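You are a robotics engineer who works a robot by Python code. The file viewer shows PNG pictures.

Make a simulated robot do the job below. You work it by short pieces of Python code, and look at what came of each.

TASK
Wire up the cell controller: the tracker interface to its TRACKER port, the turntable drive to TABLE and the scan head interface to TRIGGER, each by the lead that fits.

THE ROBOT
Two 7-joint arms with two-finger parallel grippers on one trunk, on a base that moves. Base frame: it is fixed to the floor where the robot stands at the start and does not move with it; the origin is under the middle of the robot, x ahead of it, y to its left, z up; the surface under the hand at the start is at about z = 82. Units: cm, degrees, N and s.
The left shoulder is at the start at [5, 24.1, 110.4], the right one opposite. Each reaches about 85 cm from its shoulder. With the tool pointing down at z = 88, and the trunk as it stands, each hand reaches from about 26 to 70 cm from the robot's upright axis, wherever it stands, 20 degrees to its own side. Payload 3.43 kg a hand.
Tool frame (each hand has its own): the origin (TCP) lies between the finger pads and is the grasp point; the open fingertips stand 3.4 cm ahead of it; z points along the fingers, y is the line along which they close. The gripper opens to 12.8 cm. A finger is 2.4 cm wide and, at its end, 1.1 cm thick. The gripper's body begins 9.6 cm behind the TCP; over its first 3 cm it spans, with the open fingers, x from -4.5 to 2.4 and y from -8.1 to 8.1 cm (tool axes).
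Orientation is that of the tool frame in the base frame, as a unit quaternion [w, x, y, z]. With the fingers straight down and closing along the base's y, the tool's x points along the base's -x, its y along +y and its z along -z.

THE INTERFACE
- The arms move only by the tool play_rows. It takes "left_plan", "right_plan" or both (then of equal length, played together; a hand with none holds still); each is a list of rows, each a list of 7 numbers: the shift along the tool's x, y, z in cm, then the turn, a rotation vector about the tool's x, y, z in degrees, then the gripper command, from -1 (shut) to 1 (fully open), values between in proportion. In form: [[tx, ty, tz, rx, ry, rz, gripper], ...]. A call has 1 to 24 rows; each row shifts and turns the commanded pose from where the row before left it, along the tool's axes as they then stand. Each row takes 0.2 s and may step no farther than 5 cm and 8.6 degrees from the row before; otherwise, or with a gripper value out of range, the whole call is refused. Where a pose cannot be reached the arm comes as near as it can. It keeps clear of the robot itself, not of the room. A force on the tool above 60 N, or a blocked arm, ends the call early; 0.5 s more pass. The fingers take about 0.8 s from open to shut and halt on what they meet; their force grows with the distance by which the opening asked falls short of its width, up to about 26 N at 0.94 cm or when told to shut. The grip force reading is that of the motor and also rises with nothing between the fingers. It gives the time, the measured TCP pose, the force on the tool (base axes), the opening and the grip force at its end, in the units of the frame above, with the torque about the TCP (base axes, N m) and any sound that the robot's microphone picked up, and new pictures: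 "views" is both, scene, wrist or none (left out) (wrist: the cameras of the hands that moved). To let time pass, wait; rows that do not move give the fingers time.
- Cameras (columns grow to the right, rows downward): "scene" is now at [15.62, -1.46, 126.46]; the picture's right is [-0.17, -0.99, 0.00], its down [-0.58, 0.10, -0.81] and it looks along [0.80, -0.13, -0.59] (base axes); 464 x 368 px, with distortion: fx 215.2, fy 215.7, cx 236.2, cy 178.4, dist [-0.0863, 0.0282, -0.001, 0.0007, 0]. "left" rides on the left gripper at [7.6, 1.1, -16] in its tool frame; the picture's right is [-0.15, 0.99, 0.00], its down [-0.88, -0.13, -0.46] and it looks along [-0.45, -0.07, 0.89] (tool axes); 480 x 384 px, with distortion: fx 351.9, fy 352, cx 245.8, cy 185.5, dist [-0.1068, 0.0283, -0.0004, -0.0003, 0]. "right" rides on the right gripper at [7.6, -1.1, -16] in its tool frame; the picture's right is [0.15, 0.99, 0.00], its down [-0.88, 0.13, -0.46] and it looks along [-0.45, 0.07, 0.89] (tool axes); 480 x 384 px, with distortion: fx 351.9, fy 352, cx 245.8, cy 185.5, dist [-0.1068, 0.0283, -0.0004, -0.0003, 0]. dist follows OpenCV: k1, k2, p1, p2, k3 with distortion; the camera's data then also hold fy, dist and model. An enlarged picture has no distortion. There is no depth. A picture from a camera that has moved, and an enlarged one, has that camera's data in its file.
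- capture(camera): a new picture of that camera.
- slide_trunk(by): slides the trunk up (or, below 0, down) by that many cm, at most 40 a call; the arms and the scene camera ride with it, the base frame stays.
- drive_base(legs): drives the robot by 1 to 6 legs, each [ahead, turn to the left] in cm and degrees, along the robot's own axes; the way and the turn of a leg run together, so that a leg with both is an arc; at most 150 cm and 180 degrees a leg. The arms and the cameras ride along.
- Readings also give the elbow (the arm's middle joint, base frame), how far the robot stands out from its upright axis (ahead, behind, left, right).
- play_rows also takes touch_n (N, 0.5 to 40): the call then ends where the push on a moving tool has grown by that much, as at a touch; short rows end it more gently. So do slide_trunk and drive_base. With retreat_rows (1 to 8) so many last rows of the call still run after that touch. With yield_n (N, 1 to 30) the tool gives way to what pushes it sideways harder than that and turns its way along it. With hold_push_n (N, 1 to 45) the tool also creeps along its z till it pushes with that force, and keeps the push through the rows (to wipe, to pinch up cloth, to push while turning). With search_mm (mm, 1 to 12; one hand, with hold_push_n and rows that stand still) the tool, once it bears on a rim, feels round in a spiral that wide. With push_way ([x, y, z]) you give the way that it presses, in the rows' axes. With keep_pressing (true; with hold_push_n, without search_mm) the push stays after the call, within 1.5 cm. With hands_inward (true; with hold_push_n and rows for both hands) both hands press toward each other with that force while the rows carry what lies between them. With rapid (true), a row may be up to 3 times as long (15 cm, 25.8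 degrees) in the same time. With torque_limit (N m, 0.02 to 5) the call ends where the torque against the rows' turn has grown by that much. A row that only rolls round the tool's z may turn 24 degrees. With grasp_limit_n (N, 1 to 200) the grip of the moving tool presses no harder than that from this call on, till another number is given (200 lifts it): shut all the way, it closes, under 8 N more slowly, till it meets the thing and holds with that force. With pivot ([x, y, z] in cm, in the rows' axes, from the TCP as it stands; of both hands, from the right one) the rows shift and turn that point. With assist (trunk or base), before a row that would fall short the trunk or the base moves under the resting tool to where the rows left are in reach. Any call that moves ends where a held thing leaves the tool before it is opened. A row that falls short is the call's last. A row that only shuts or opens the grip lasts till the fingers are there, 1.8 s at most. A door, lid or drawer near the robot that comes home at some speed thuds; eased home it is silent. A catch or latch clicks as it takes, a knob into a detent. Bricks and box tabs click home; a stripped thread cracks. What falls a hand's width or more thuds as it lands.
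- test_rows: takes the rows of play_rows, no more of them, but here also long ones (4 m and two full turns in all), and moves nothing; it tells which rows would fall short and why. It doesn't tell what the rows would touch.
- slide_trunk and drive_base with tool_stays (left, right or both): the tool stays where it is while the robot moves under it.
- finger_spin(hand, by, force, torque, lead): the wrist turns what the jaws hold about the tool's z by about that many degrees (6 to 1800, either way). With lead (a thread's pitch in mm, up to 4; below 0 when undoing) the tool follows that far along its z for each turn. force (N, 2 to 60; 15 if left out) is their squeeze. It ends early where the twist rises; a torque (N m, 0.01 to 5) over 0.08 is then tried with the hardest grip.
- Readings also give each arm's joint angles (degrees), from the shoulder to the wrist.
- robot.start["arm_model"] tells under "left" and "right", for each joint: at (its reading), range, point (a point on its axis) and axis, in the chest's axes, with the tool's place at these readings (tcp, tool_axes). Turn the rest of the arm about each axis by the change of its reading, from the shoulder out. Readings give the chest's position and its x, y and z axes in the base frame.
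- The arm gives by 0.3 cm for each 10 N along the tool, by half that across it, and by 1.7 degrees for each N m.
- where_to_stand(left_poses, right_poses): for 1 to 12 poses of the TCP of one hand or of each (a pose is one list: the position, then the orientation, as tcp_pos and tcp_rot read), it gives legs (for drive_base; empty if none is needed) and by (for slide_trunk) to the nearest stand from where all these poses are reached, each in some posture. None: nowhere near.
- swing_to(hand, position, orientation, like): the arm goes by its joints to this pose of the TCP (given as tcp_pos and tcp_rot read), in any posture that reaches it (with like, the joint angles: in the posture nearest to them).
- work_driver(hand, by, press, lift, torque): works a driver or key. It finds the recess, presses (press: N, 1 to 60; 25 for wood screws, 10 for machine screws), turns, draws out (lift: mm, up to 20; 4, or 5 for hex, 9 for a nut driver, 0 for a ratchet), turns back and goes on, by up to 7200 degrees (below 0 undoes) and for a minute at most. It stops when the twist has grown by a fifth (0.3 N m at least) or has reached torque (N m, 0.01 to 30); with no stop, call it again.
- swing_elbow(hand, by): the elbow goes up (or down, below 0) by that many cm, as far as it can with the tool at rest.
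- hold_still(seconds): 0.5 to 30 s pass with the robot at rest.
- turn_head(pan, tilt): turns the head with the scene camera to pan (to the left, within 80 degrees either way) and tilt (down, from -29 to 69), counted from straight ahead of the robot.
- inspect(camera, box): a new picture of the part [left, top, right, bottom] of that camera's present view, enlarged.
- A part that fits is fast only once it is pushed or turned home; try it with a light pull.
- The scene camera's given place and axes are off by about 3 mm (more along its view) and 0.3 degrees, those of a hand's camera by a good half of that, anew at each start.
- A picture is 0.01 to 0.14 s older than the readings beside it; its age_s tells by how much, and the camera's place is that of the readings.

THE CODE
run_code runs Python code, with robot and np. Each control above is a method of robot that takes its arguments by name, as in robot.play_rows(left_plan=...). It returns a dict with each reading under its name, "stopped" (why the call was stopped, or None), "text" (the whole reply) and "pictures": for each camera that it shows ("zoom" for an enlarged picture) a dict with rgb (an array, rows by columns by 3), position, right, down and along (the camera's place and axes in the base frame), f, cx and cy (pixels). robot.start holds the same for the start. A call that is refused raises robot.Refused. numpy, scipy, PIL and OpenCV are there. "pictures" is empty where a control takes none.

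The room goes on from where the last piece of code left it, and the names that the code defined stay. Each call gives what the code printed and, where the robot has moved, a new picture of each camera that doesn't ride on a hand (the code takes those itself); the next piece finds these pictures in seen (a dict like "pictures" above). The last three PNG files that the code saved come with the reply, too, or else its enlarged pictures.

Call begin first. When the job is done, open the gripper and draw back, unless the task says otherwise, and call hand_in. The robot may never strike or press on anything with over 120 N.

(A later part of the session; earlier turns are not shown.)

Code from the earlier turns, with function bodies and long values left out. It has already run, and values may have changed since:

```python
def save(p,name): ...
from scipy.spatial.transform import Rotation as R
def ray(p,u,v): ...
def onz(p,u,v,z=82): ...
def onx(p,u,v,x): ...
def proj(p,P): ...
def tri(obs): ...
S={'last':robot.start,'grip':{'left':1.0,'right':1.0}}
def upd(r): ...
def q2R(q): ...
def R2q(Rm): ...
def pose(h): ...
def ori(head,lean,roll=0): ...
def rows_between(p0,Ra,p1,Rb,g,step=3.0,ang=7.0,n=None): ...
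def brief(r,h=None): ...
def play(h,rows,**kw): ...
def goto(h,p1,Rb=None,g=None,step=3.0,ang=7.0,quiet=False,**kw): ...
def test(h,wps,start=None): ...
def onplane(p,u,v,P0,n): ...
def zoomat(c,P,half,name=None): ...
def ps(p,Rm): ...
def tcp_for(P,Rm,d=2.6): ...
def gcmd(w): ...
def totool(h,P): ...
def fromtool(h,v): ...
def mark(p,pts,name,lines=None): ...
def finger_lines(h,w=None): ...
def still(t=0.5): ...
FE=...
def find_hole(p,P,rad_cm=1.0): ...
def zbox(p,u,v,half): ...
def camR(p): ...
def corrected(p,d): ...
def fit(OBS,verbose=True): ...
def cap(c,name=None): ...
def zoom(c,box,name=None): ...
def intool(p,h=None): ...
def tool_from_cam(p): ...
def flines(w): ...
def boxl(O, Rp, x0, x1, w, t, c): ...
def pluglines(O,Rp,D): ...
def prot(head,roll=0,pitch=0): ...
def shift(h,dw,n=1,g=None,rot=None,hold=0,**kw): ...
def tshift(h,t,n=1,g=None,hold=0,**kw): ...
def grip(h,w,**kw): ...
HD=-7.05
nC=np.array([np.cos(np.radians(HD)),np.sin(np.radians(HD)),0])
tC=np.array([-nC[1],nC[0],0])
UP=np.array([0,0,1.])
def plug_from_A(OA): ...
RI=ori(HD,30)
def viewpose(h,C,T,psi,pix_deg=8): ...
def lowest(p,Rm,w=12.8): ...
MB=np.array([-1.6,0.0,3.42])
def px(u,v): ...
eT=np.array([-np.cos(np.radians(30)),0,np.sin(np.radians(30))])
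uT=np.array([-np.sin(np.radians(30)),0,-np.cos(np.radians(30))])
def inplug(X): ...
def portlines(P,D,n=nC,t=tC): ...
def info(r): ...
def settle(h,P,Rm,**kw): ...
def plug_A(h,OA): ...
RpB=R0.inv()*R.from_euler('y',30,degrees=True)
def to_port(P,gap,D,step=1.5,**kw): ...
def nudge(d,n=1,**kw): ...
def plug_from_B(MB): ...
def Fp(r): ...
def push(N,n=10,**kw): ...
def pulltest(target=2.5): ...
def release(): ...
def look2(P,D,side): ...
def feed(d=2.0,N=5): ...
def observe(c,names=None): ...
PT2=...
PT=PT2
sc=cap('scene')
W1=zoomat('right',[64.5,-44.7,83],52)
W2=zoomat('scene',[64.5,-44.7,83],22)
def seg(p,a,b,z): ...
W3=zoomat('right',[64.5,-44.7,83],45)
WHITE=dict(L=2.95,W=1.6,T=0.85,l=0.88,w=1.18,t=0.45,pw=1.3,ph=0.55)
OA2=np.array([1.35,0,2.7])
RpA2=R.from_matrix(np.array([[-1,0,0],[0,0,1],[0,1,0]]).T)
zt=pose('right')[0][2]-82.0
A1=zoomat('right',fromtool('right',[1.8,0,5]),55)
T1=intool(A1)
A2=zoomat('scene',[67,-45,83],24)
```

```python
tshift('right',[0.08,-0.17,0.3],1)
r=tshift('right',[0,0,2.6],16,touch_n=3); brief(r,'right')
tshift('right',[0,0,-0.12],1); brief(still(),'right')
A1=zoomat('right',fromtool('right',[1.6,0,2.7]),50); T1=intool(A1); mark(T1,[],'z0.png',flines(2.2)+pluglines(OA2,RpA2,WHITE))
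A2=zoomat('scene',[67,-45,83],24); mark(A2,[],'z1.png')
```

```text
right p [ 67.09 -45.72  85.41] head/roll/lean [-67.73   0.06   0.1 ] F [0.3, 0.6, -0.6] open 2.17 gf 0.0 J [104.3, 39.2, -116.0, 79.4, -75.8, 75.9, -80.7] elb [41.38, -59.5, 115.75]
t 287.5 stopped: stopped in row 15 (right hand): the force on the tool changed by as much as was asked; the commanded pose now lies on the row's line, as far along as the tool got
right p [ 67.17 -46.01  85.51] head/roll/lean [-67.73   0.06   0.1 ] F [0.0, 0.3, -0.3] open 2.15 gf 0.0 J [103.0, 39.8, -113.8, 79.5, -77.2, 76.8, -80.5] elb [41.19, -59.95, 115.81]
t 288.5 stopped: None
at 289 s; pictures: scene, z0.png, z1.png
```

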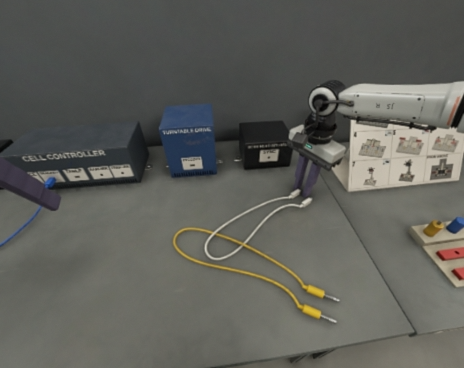

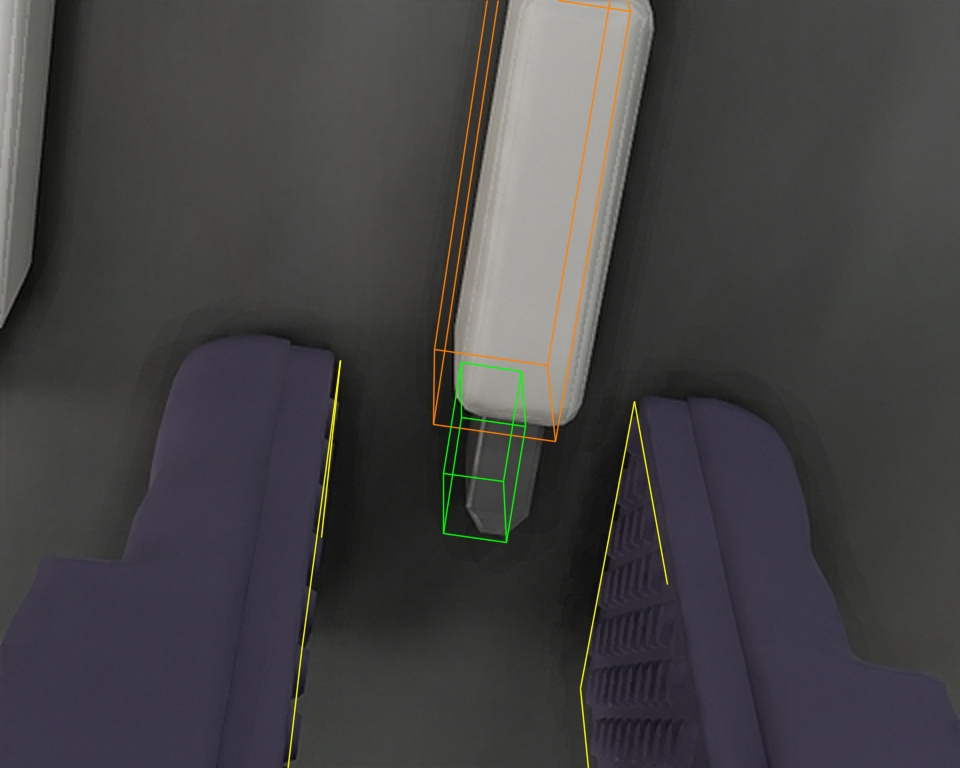

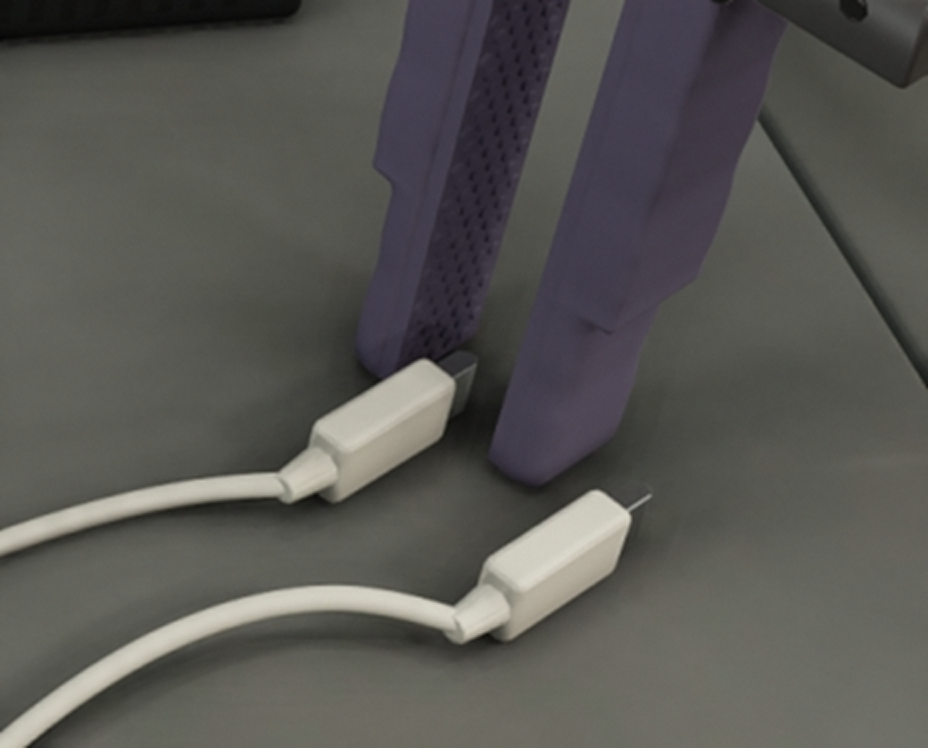

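```python
tshift('right',[0.04,0.15,0],1,hold=1)
grip('right',1.1)
A1=zoomat('right',fromtool('right',[1.6,0,2.7]),50); T1=intool(A1); mark(T1,[],'z2.png',flines(1.1)+pluglines(OA2,RpA2,WHITE))
r=grip('right',0); brief(r,'right')
brief(tshift('right',[0,0,-4],6,hold=2),'right')
A1=zoomat('right',fromtool('right',[1.6,0,2.7]),50); T1=intool(A1); mark(T1,[],'z0.png',pluglines(OA2,RpA2,WHITE))
A2=zoomat('scene',fromtool('right',[1.6,0,2.7]),24); mark(A2,[],'z1.png')
```

```text
right p [ 67.28 -45.77  85.51] head/roll/lean [-67.73   0.06   0.1 ] F [-0.4, 0.0, 0.0] open 0.35 gf 26.1 J [102.8, 39.5, -113.7, 79.0, -77.2, 76.9, -80.6] elb [41.2, -59.34, 115.44]
t 290.3 stopped: None
right p [ 67.26 -45.87  89.52] head/roll/lean [-67.73   0.06   0.1 ] F [0.1, 0.3, -0.7] open 0.35 gf 25.9 J [106.5, 39.8, -111.9, 79.0, -75.5, 81.7, -80.9] elb [40.73, -59.47, 117.01]
t 292.0 stopped: None
at 292 s; pictures: scene, z2.png, z0.png, z1.png
```

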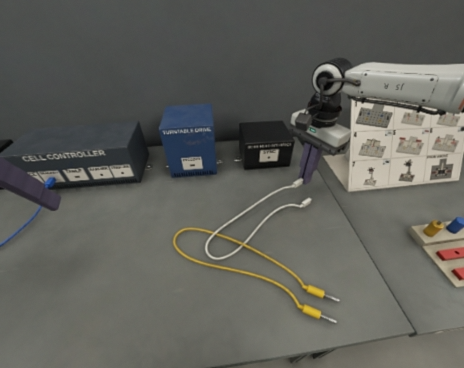

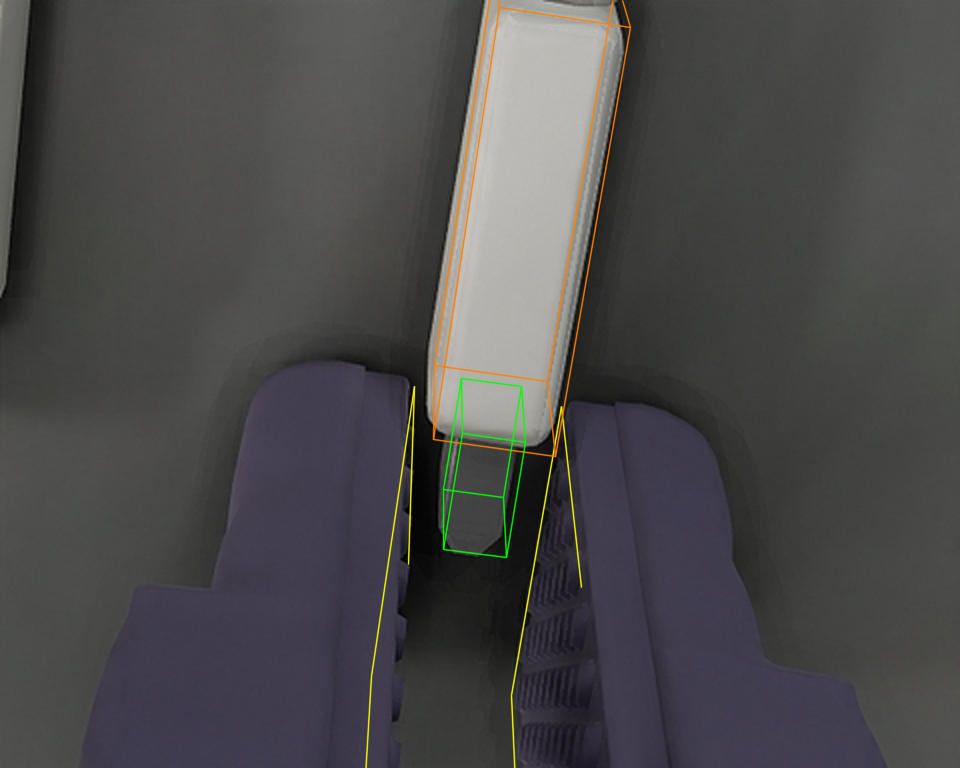

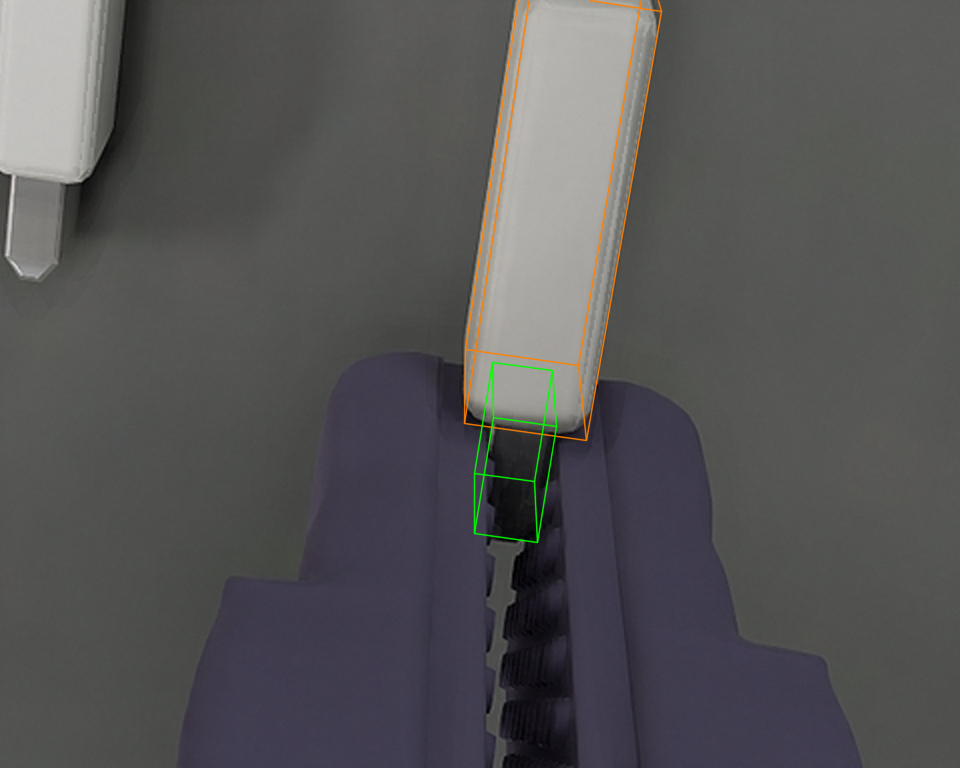

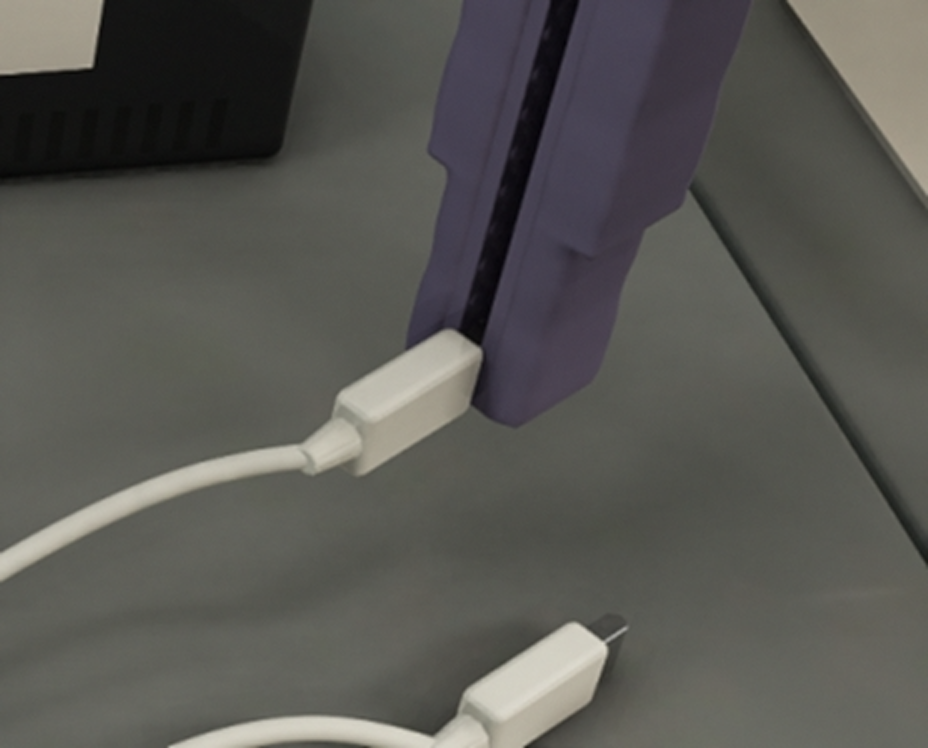

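```python
HB='left'
RA2=ori(HD,0,45); HO=np.array([65,-17,95.])
def plug_A2(OA2):
    p,Rm=pose('right'); return p+Rm.apply(OA2), Rm*RpA2
goto('right',[68,-40,95],ori(-55,0),step=2,ang=5,quiet=True)
goto('right',[68,-26,97],ori(-20,0,15),step=2,ang=5,quiet=True)
goto('right',HO-RA2.apply(OA2),RA2,step=2,ang=5)
still()
O,Rp=plug_A2(OA2); print(O,Rp.as_euler('ZYX',degrees=True))
RB2=Rp*RpB.inv()
pB=O-RB2.apply(MB)
test('left',[(pB-RB2.apply([0,0,12])+np.array([3,0,0]),RB2),(pB,RB2)])
A1=zoomat('right',fromtool('right',[1.6,0,2.7]),50); T1=intool(A1); mark(T1,[],'z0.png',pluglines(OA2,RpA2,WHITE))
```

```text
ERR 0.38 0.29 time_s: 295.6
left_tcp_pos: [57.97, 12.24, 103.89]
left_tcp_rot: [0.172, 0.061, 0.983, -0.012]
left_wrist_force: [0.2, 0.9, 0.2]
left_ft_torque: [0.02, -0.01, -0.02]
left_opening: 12.76
left_finger_force: 0.1
left_joint angles: [135.4, 70.9, -108.0, 122.7, 100.9, -90.0, 47.9]
left_elbow: [32.78, 36.6, 118.24]
right_tcp_pos: [68.04, -25.74, 97.27]
right_tcp_rot: [0.021, 0.171, 0.976, 0.13]
right_wr
right p [ 66.05 -19.44  96.97] head/roll/lean [-6.87 45.03  0.51] F [0.6, -0.1, -0.3] open 0.35 gf 25.7 J [91.8, 35.3, -86.7, 89.7, -61.8, 57.1, -129.7] elb [43.21, -57.8, 111.15]
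t 297.4 stopped: None
  ERR 0.39 0.4 time_s: 297.4
left_tcp_pos: [57.96, 12.23, 103.88]
left_tcp_rot: [0.172, 0.061, 0.983, -0.012]
left_wrist_force: [1.1, 0.1, -0.5]
left_ft_torque: [-0.02, -0.05, 0.0]
left_opening: 12.76
left_finger_force: 0.0
left_joint angles: [135.4, 70.9, -108.0, 122.7, 100.9, -90.0, 47.9]
left_elbow: [32.78, 36.6, 118.24]
right_tcp_pos: [66.05, -19.44, 96.97]
right_tcp_rot: [0.027, 0.057, 0.922, 0.382]
right_w
[ 65.03 -17.35  94.92] [ -7.18  -0.25 -44.97]
every row is in reach
at 298 s; pictures: scene, z0.png
```

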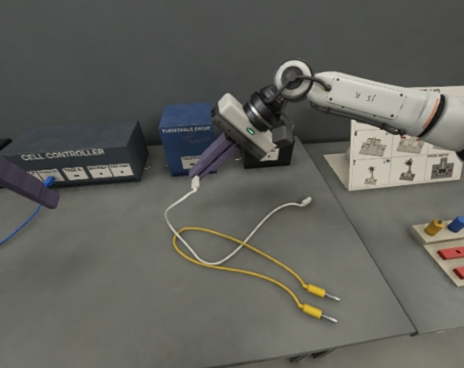

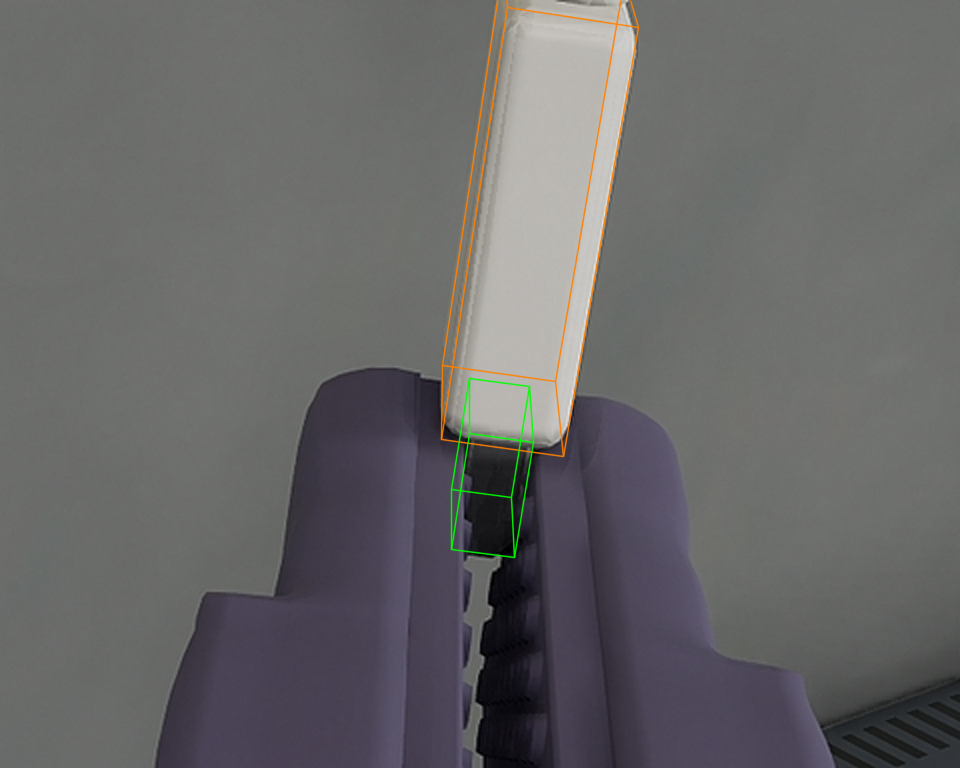

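```python
_goto=goto
def goto(h,p1,Rb=None,g=None,step=3.0,ang=7.0,quiet=False,**kw):
    p0,Ra=pose(h)
    if Rb is None: Rb=Ra
    if g is None: g=S['grip'][h]
    r=play(h,rows_between(p0,Ra,p1,Rb,g,step,ang),**kw)
    if not quiet or r['stopped']: brief(r,h)
    e=np.linalg.norm(pose(h)[0]-np.array(p1)); ea=np.degrees((pose(h)[1].inv()*Rb).magnitude())
    if e>0.6 or ea>1.5: print('  ERR',round(e,2),round(ea,2)); info(r)
    return r
goto('left',pB-RB2.apply([0,0,12])+np.array([3,0,0]),RB2,g=gcmd(3.2),quiet=True)
goto('left',pB-RB2.apply([0,0,3.5]),RB2,step=1.5)
still(); O,Rp=plug_A2(OA2)
B1=zoomat('left',O-1.0*nC,62); mark(B1,[],'z0.png',pluglines(O,Rp,WHITE)+finger_lines('left'))
A1=zoomat('right',O-1.5*nC,90); mark(A1,[],'z1.png',finger_lines('left'))
```

```text
left p [ 60.58 -13.35  98.69] head/roll/lean [ -7.22 -44.88  30.18] F [-0.1, 0.6, 0.3] open 3.18 gf 0.1 J [113.4, 53.3, -110.2, 129.0, 72.1, -33.0, 99.1] elb [42.11, 30.82, 117.57]
t 301.4 stopped: None
at 302 s; pictures: scene, z0.png, z1.png
```

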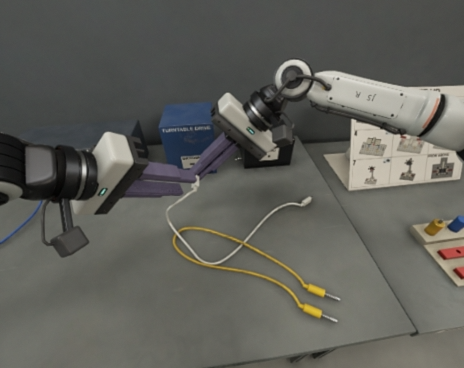

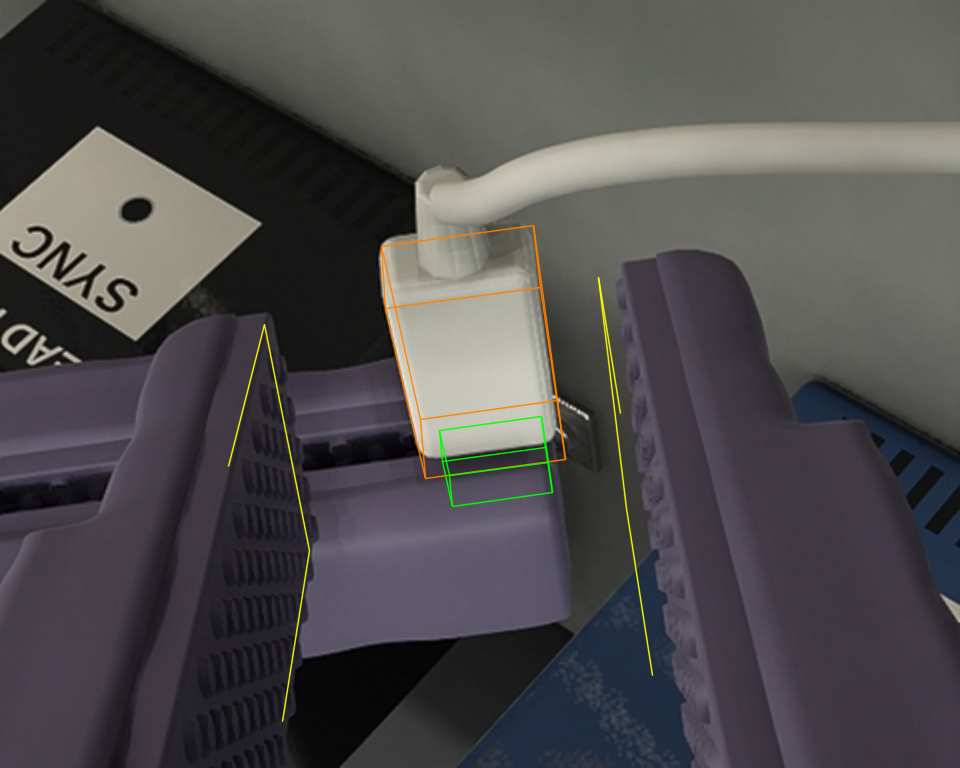

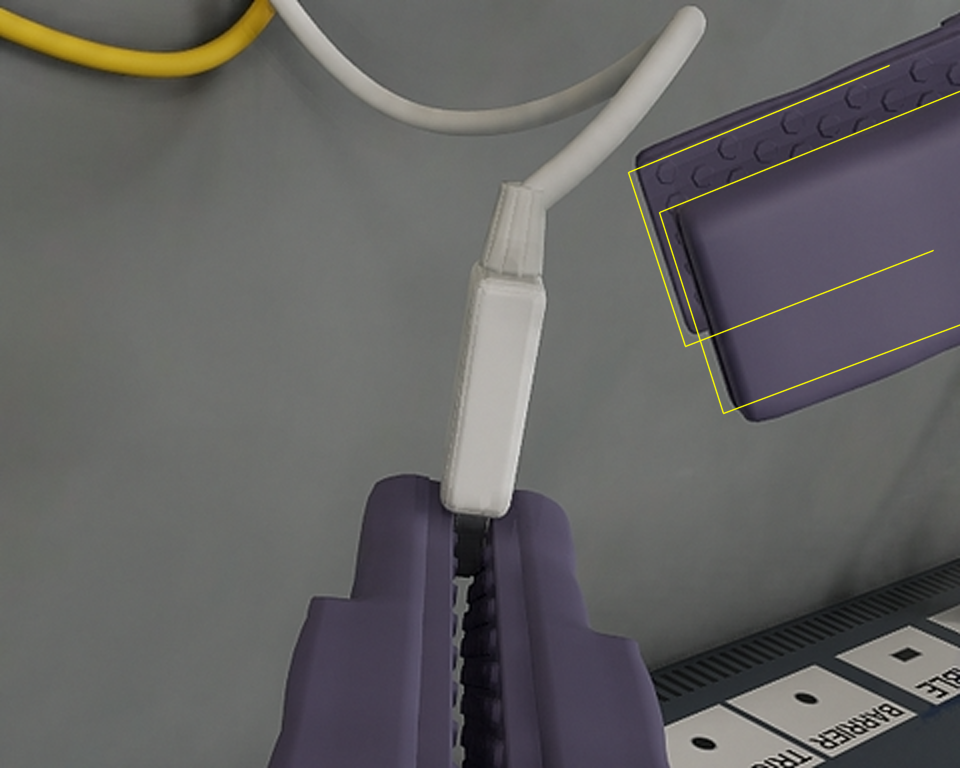

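```python
r=tshift('left',[0,0,3.5],6,touch_n=4); brief(r,'left')
still(); O,Rp=plug_A2(OA2); print(totool('left',O))
B1=zoomat('left',O-1.0*nC,55); mark(intool(B1),[],'z0.png',pluglines(MB,RpB,WHITE)+flines(3.2))
A1=zoomat('right',O-1.5*nC,70); mark(A1,[],'z1.png',finger_lines('left'))
```

```text
left p [ 62.21 -15.62  96.28] head/roll/lean [ -7.36 -44.85  30.24] F [-0.5, -1.0, -0.7] open 3.18 gf 0.1 J [108.4, 47.9, -109.4, 124.9, 65.4, -32.1, 103.7] elb [44.72, 28.9, 116.37]
t 303.6 stopped: None
[-1.66 -0.02  3.21]
at 304 s; pictures: scene, z0.png, z1.png
```

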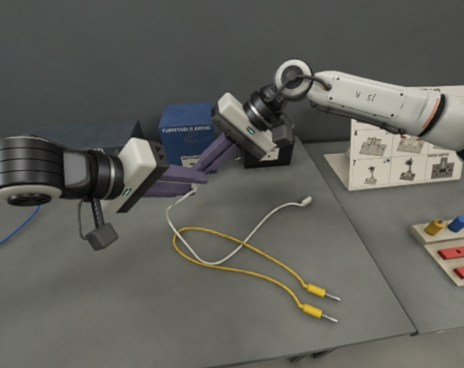

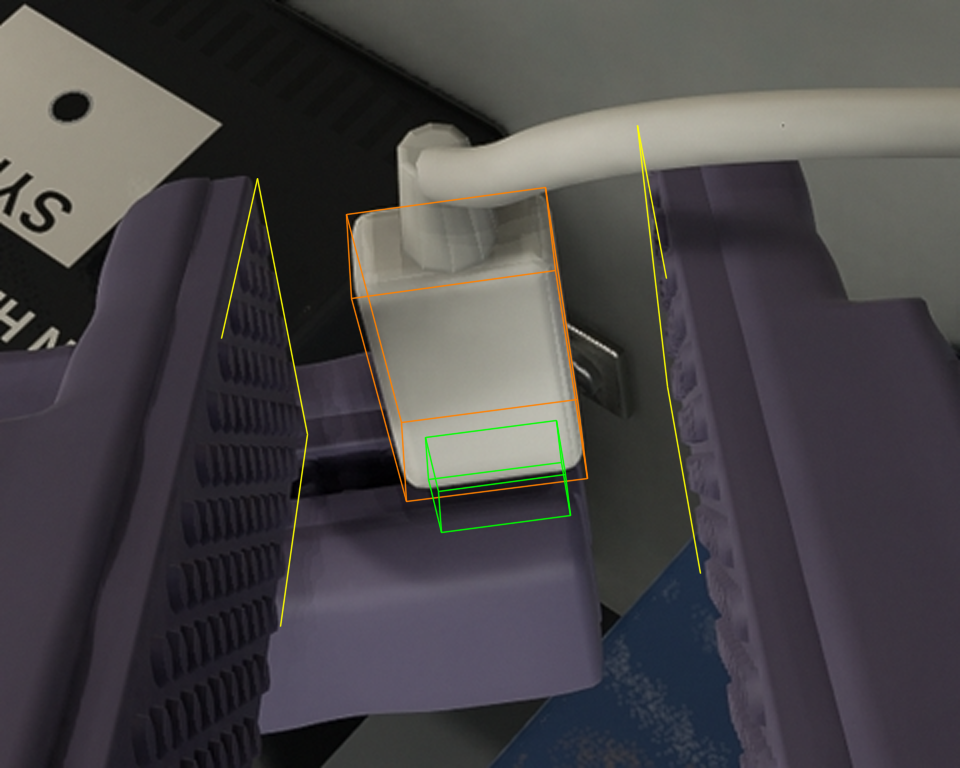

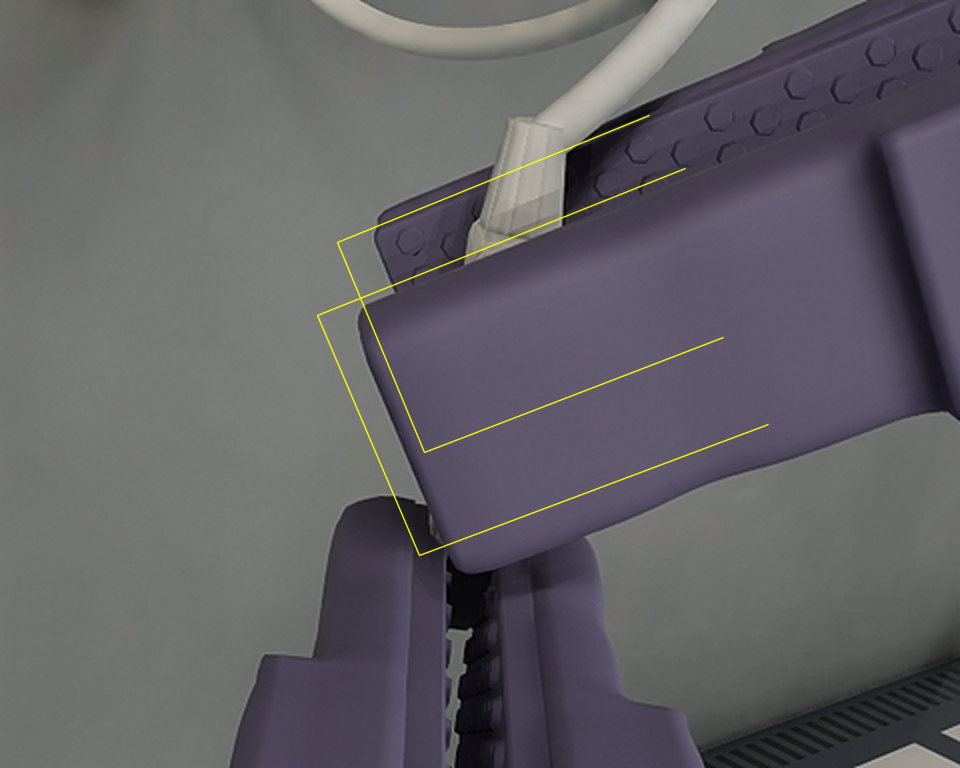

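```python
grip('left',2.0)
r=grip('left',0); brief(r)
assert 1.2<r['left_opening']<1.7
grip('right',2.2)
tshift('right',[-1.5,0,-1.0],2)
tshift('right',[-1,0,-8],4)
goto('right',[60,-32,104],ori(HD,20,10),g=gcmd(9),quiet=True)
PTB=PT['table']
goto('left',[68,-5,94],RI,step=1.5,ang=5,quiet=True)
goto('left',[73,16,92],RI,step=1.5,quiet=True)
to_port(PTB,3.0,WHITE)
Tg=PTB-2*nC
for psi in (0,-20,-40):
    p,Rm=viewpose('right',Tg-35*tC-14*nC+12*UP,Tg,psi)
    r=robot.test_rows(right_plan=rows_between(*pose('right'),p,Rm,1,n=4))
    print(psi,p,lowest(p,Rm,9),r['text'][:140])
still();O,Rp=plug_from_B(MB)
B1=zoomat('left',(O+PTB)/2,55); mark(intool(B1),[],'z1.png',pluglines(MB,RpB,WHITE))
```

```text
left p [ 62.18 -15.58  96.3 ] head/roll/lean [ -7.22 -44.88  30.18] F [0.4, 0.4, 0.7] open 1.46 gf 26.1 J [108.4, 48.0, -109.4, 125.0, 65.4, -32.1, 103.7] elb [44.72, 28.9, 116.37]
right p [ 66.12 -19.4   96.83] head/roll/lean [-6.93 45.03  0.36] F [-0.4, 0.4, 0.5] open 0.35 gf 25.7 J [91.9, 35.2, -86.7, 89.5, -61.7, 57.4, -129.7] elb [43.26, -57.89, 111.07]
t 305.3 stopped: None
left p [77.09 16.91 88.53] head/roll/lean [-6.84  0.17 29.96] F [0.2, -0.8, 0.0] open 1.45 gf 26.2 J [110.8, 59.3, -120.9, 93.3, 82.6, -51.1, 35.3] elb [40.12, 33.06, 115.44]
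t 316.9 stopped: None
0 [71.89 -1.85 95.44] (array([ 56.32, -23.69,  91.81]), array([ 78.32,   4.19, 114.29])) every row is in reach
-20 [71.17 -1.5  95.29] (array([ 54.45, -22.5 ,  91.18]), array([ 77.82,   4.01, 114.13])) every row is in reach
-40 [70.5  -1.28 94.89] (array([ 51.69, -21.74,  89.39]), array([ 77.14,   3.44, 113.38])) every row is in reach
at 317 s; pictures: scene, z1.png
```

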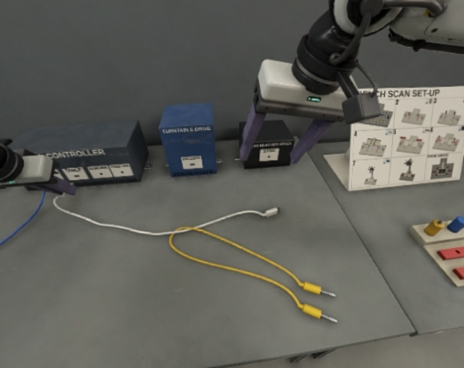

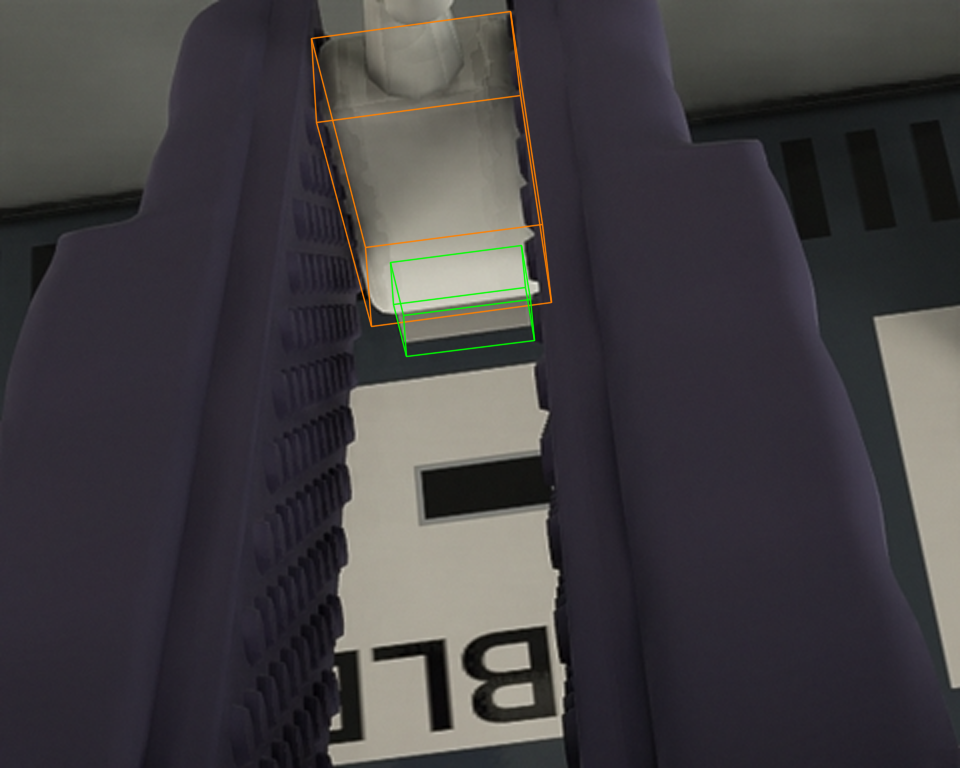

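```python
p,Rm=viewpose('right',Tg-33*tC-14*nC+10*UP,Tg,-25)
print(lowest(p,Rm,9))
goto('right',p+5*UP-5*nC,Rm,quiet=True); goto('right',p,Rm,quiet=True)
to_port(PTB,1.2,WHITE,step=0.6)
B1,C1=look2(PTB,WHITE,'right')
O,Rp=plug_from_B(MB)
mark(C1,[],'z2.png',pluglines(O,Rp,WHITE)+portlines(PTB,WHITE))
```

```text
(array([ 54.23, -20.44,  89.4 ]), array([ 78.21,   5.96, 112.11]))
left p [78.71 16.45 88.62] head/roll/lean [-7.2   0.14 29.85] F [0.1, 0.1, -0.2] open 1.45 gf 26.8 J [109.3, 56.6, -119.7, 89.1, 84.6, -50.8, 33.0] elb [41.18, 32.12, 115.61]
t 322.2 stopped: None
port by readings [ 2.13  0.16 -0.03]
at 323 s; pictures: scene, z1.png, z0.png, z2.png
```

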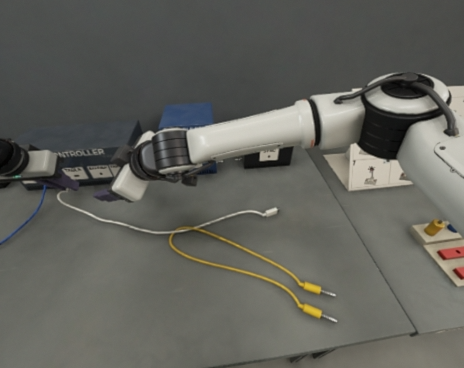

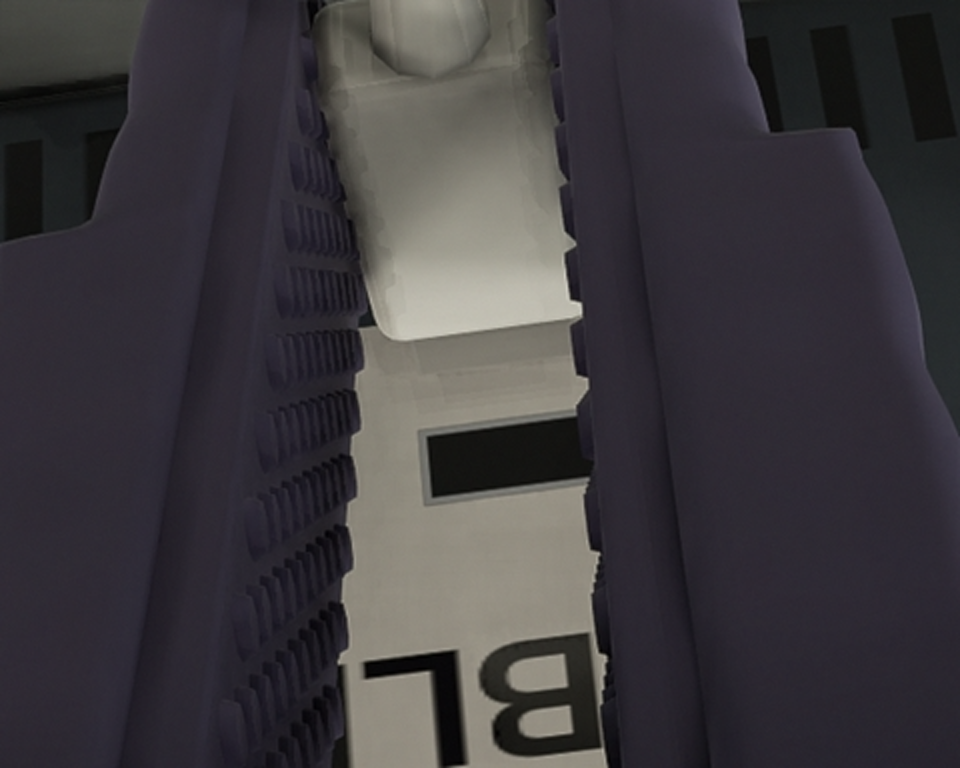

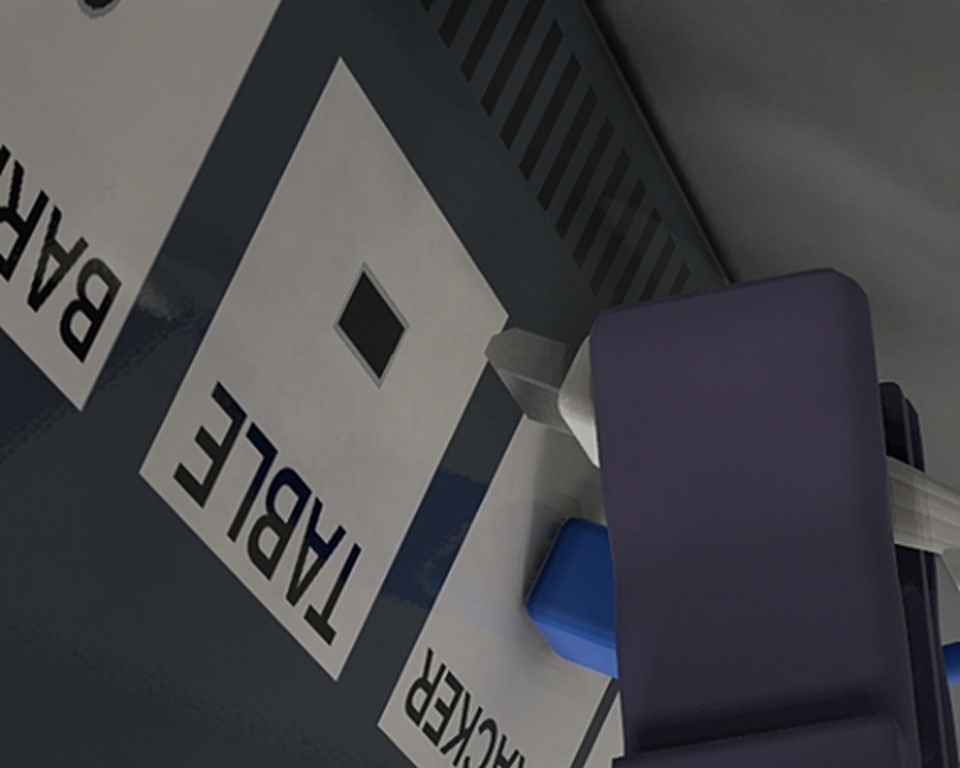

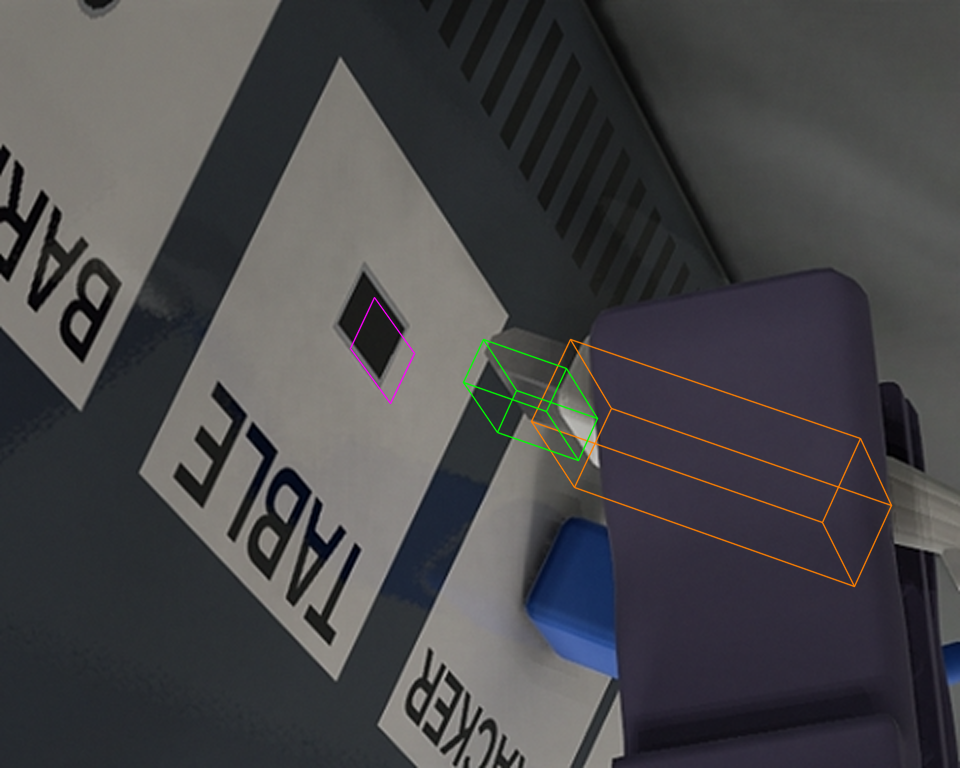

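```python
T1=intool(B1); Pt=MB+2.35*eT
pe=[inplug(onplane(T1,*px(*uv),Pt,eT)) for uv in [(427,436),(432,497)]]; print(pe)
ne=[inplug(onplane(T1,*px(*uv),MB+0.22*uT,uT)) for uv in [(414,341),(420,378)]]; print(ne)
dy=np.mean([p[1] for p in pe])+0.66; print(dy)
assert abs(dy)<0.3
nudge([0.6,dy,0.0],1)
feed(1.75)
B1,C1=look2(PTB,WHITE,'right')
```

```text
[array([ 2.35, -0.69, -0.3 ]), array([ 2.35, -0.69,  0.26])]
[array([ 0.18, -0.54,  0.22]), array([ 0.68, -0.56,  0.22])]
-0.03184875128718234
stopped in row 11 (left hand): the force on the tool changed by as much as was asked; the commanded pose now lies on the row's line, as far along as the tool got None
F [0.2  0.02 0.2 ] moved [1.07 0.   0.04]
port by readings [ 0.35  0.06 -0.08]
at 327 s; pictures: scene, z1.png, z0.png
```

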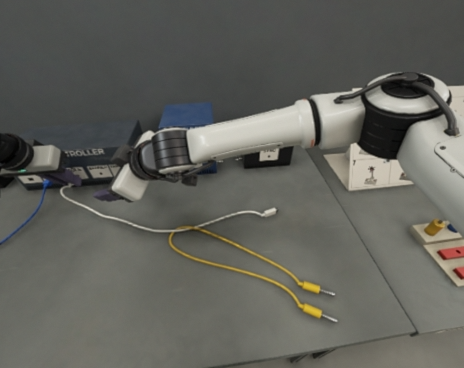

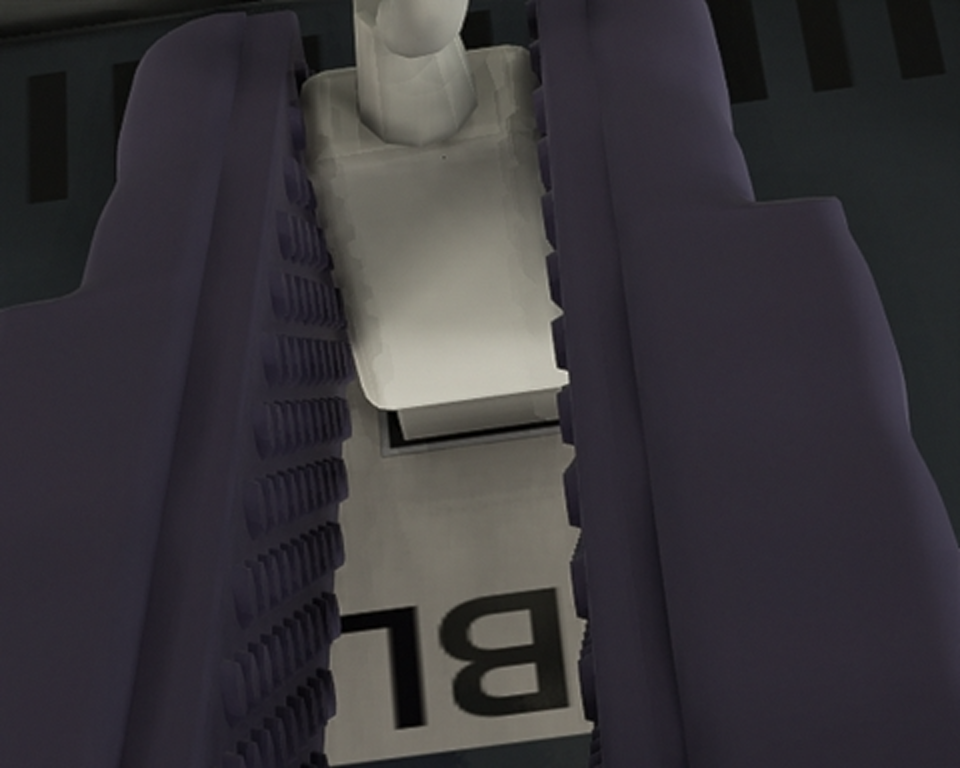

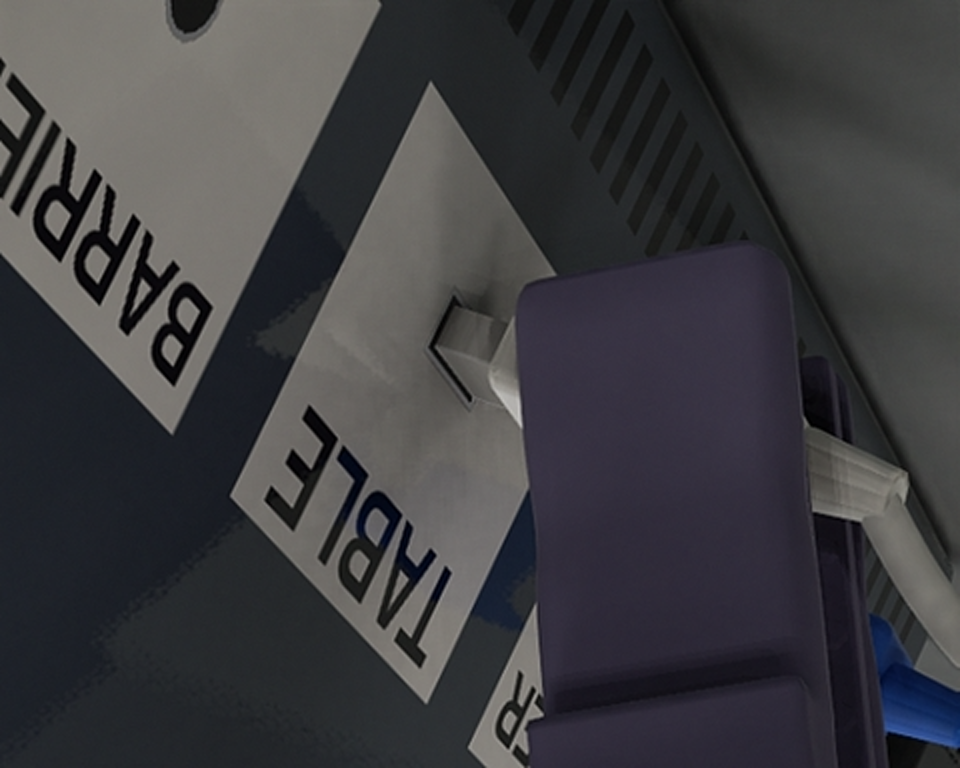

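```python
r=push(14,12)
B1,C1=look2(PTB,WHITE,'right')
```

```text
left p [80.99 16.23 88.76] head/roll/lean [-7.2   0.1  29.24] F [-13.1, -0.9, 2.3] open 1.45 gf 26.0 J [107.8, 51.7, -119.6, 81.4, 89.4, -50.3, 28.8] elb [42.95, 30.41, 115.31]
t 329.6 stopped: None
   >> heard: snap [('heard', 'snap')]
moved [ 0.55 -0.03  0.09]
port by readings [-0.16  0.09 -0.13]
at 330 s; pictures: scene, z1.png, z0.png
```

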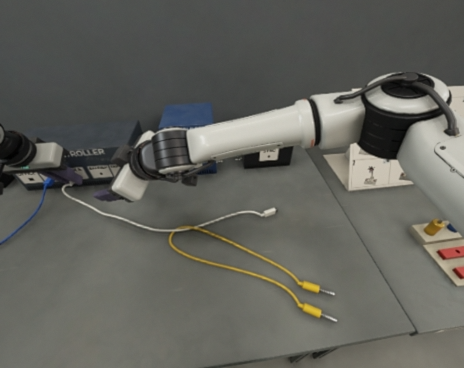

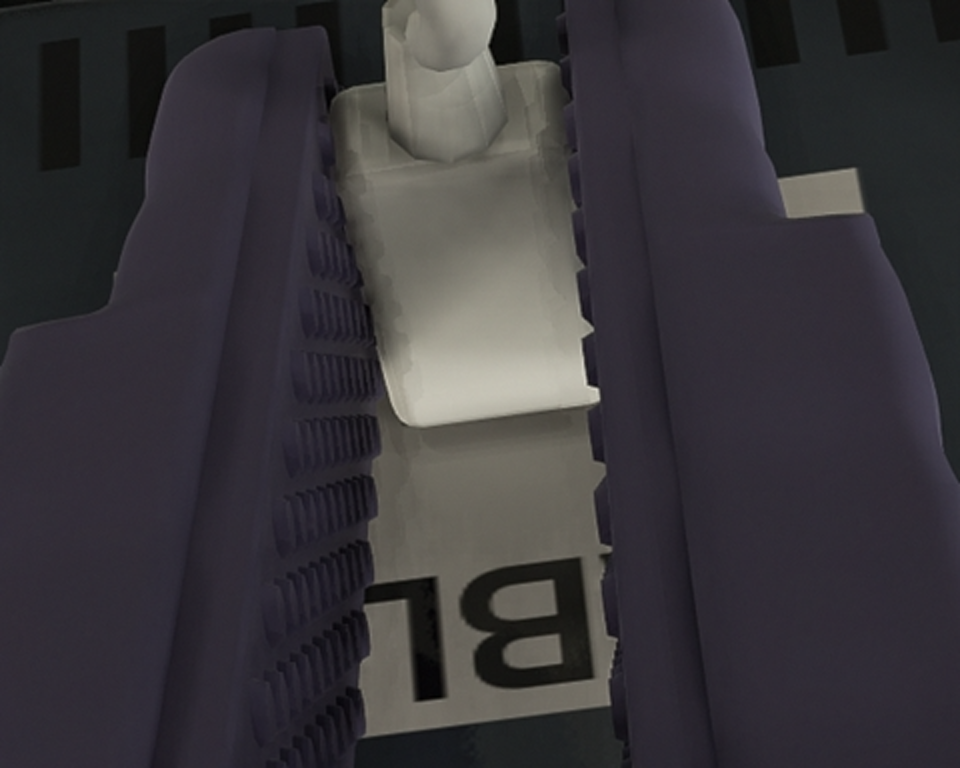

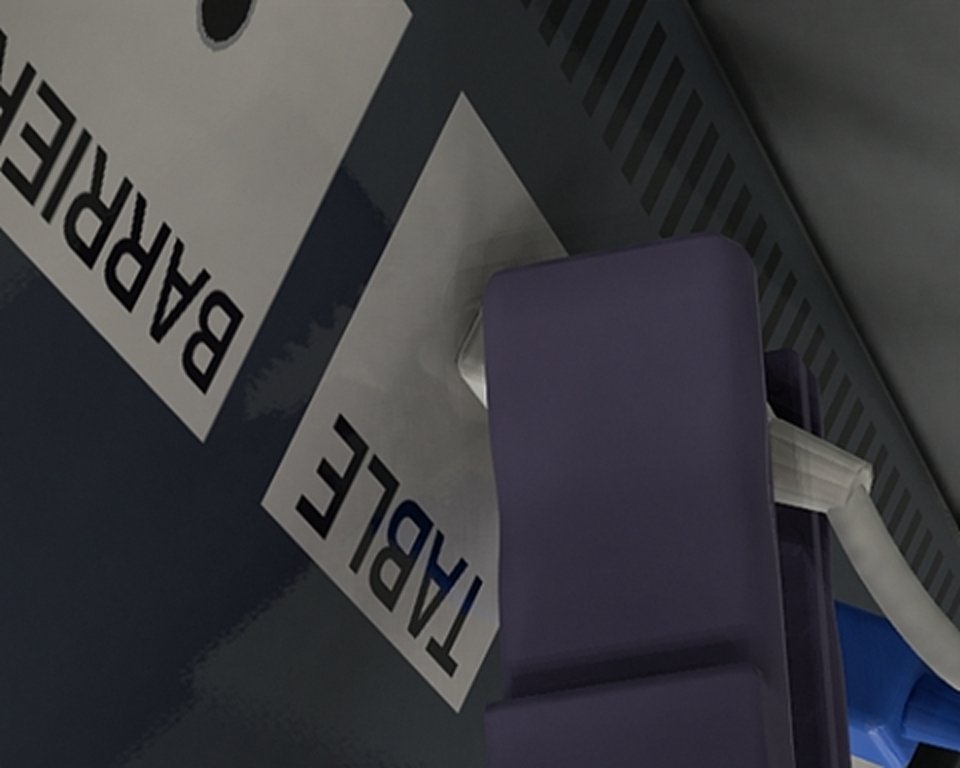

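```python
pb=pose(HB)[0]
f=pulltest(2.0)
assert f[0]>1.5 and abs((pose(HB)[0]-pb)@nC)<0.12
release()
C1=zoomat('right',PTB-nC,34); mark(C1,[],'z0.png')
goto('left',[60,12,104],ori(HD,20),quiet=True)
goto('right',[62,-20,104],ori(20,30),quiet=True)
goto('right',[58,-45,104],ori(-40,10),quiet=True)
sc=cap('scene'); Pw=onz(sc,270,212,83); print(Pw)
A2=zoomat('scene',Pw,24); mark(A2,[],'z1.png')
A3=zoomat('scene',onz(sc,200,235,82),45); mark(A3,[],'z2.png')
```

```text
F0 [-12.68  -0.96   3.1 ]
0.2 F [-8.67 -1.58  0.7 ] moved [-0.    0.01 -0.01] None None
0.18 F [-4.53 -1.67  0.7 ] moved [-0.01  0.01 -0.02] None None
0.11 F [-4.06 -2.21  1.6 ] moved [-0.02  0.01 -0.04] None None
0.1 F [-1.02 -2.34  0.4 ] moved [-0.02  0.01 -0.04] None None
0.05 F [-0.6 -3.3  0. ] moved [-0.02  0.01 -0.04] None None
0.04 F [ 1.71 -1.6  -0.4 ] moved [-0.03  0.01 -0.05] None None
0.04 F [ 2.22 -1.64  0.7 ] moved [-0.03  0.01 -0.05] None None
[ 2.31 -1.53 -0.1 ]
left p [78.49 16.56 93.14] head/roll/lean [-7.23  0.04 30.07] F [0.4, 0.3, -0.5] open 3.39 gf 0.0 J [113.8, 57.4, -117.6, 89.5, 87.7, -56.4, 30.7] elb [40.43, 32.67, 116.59]
t 340.3 stopped: None
   >>  []
[ 61.31 -33.87  83.  ]
at 347 s; pictures: scene, z0.png, z1.png, z2.png
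```

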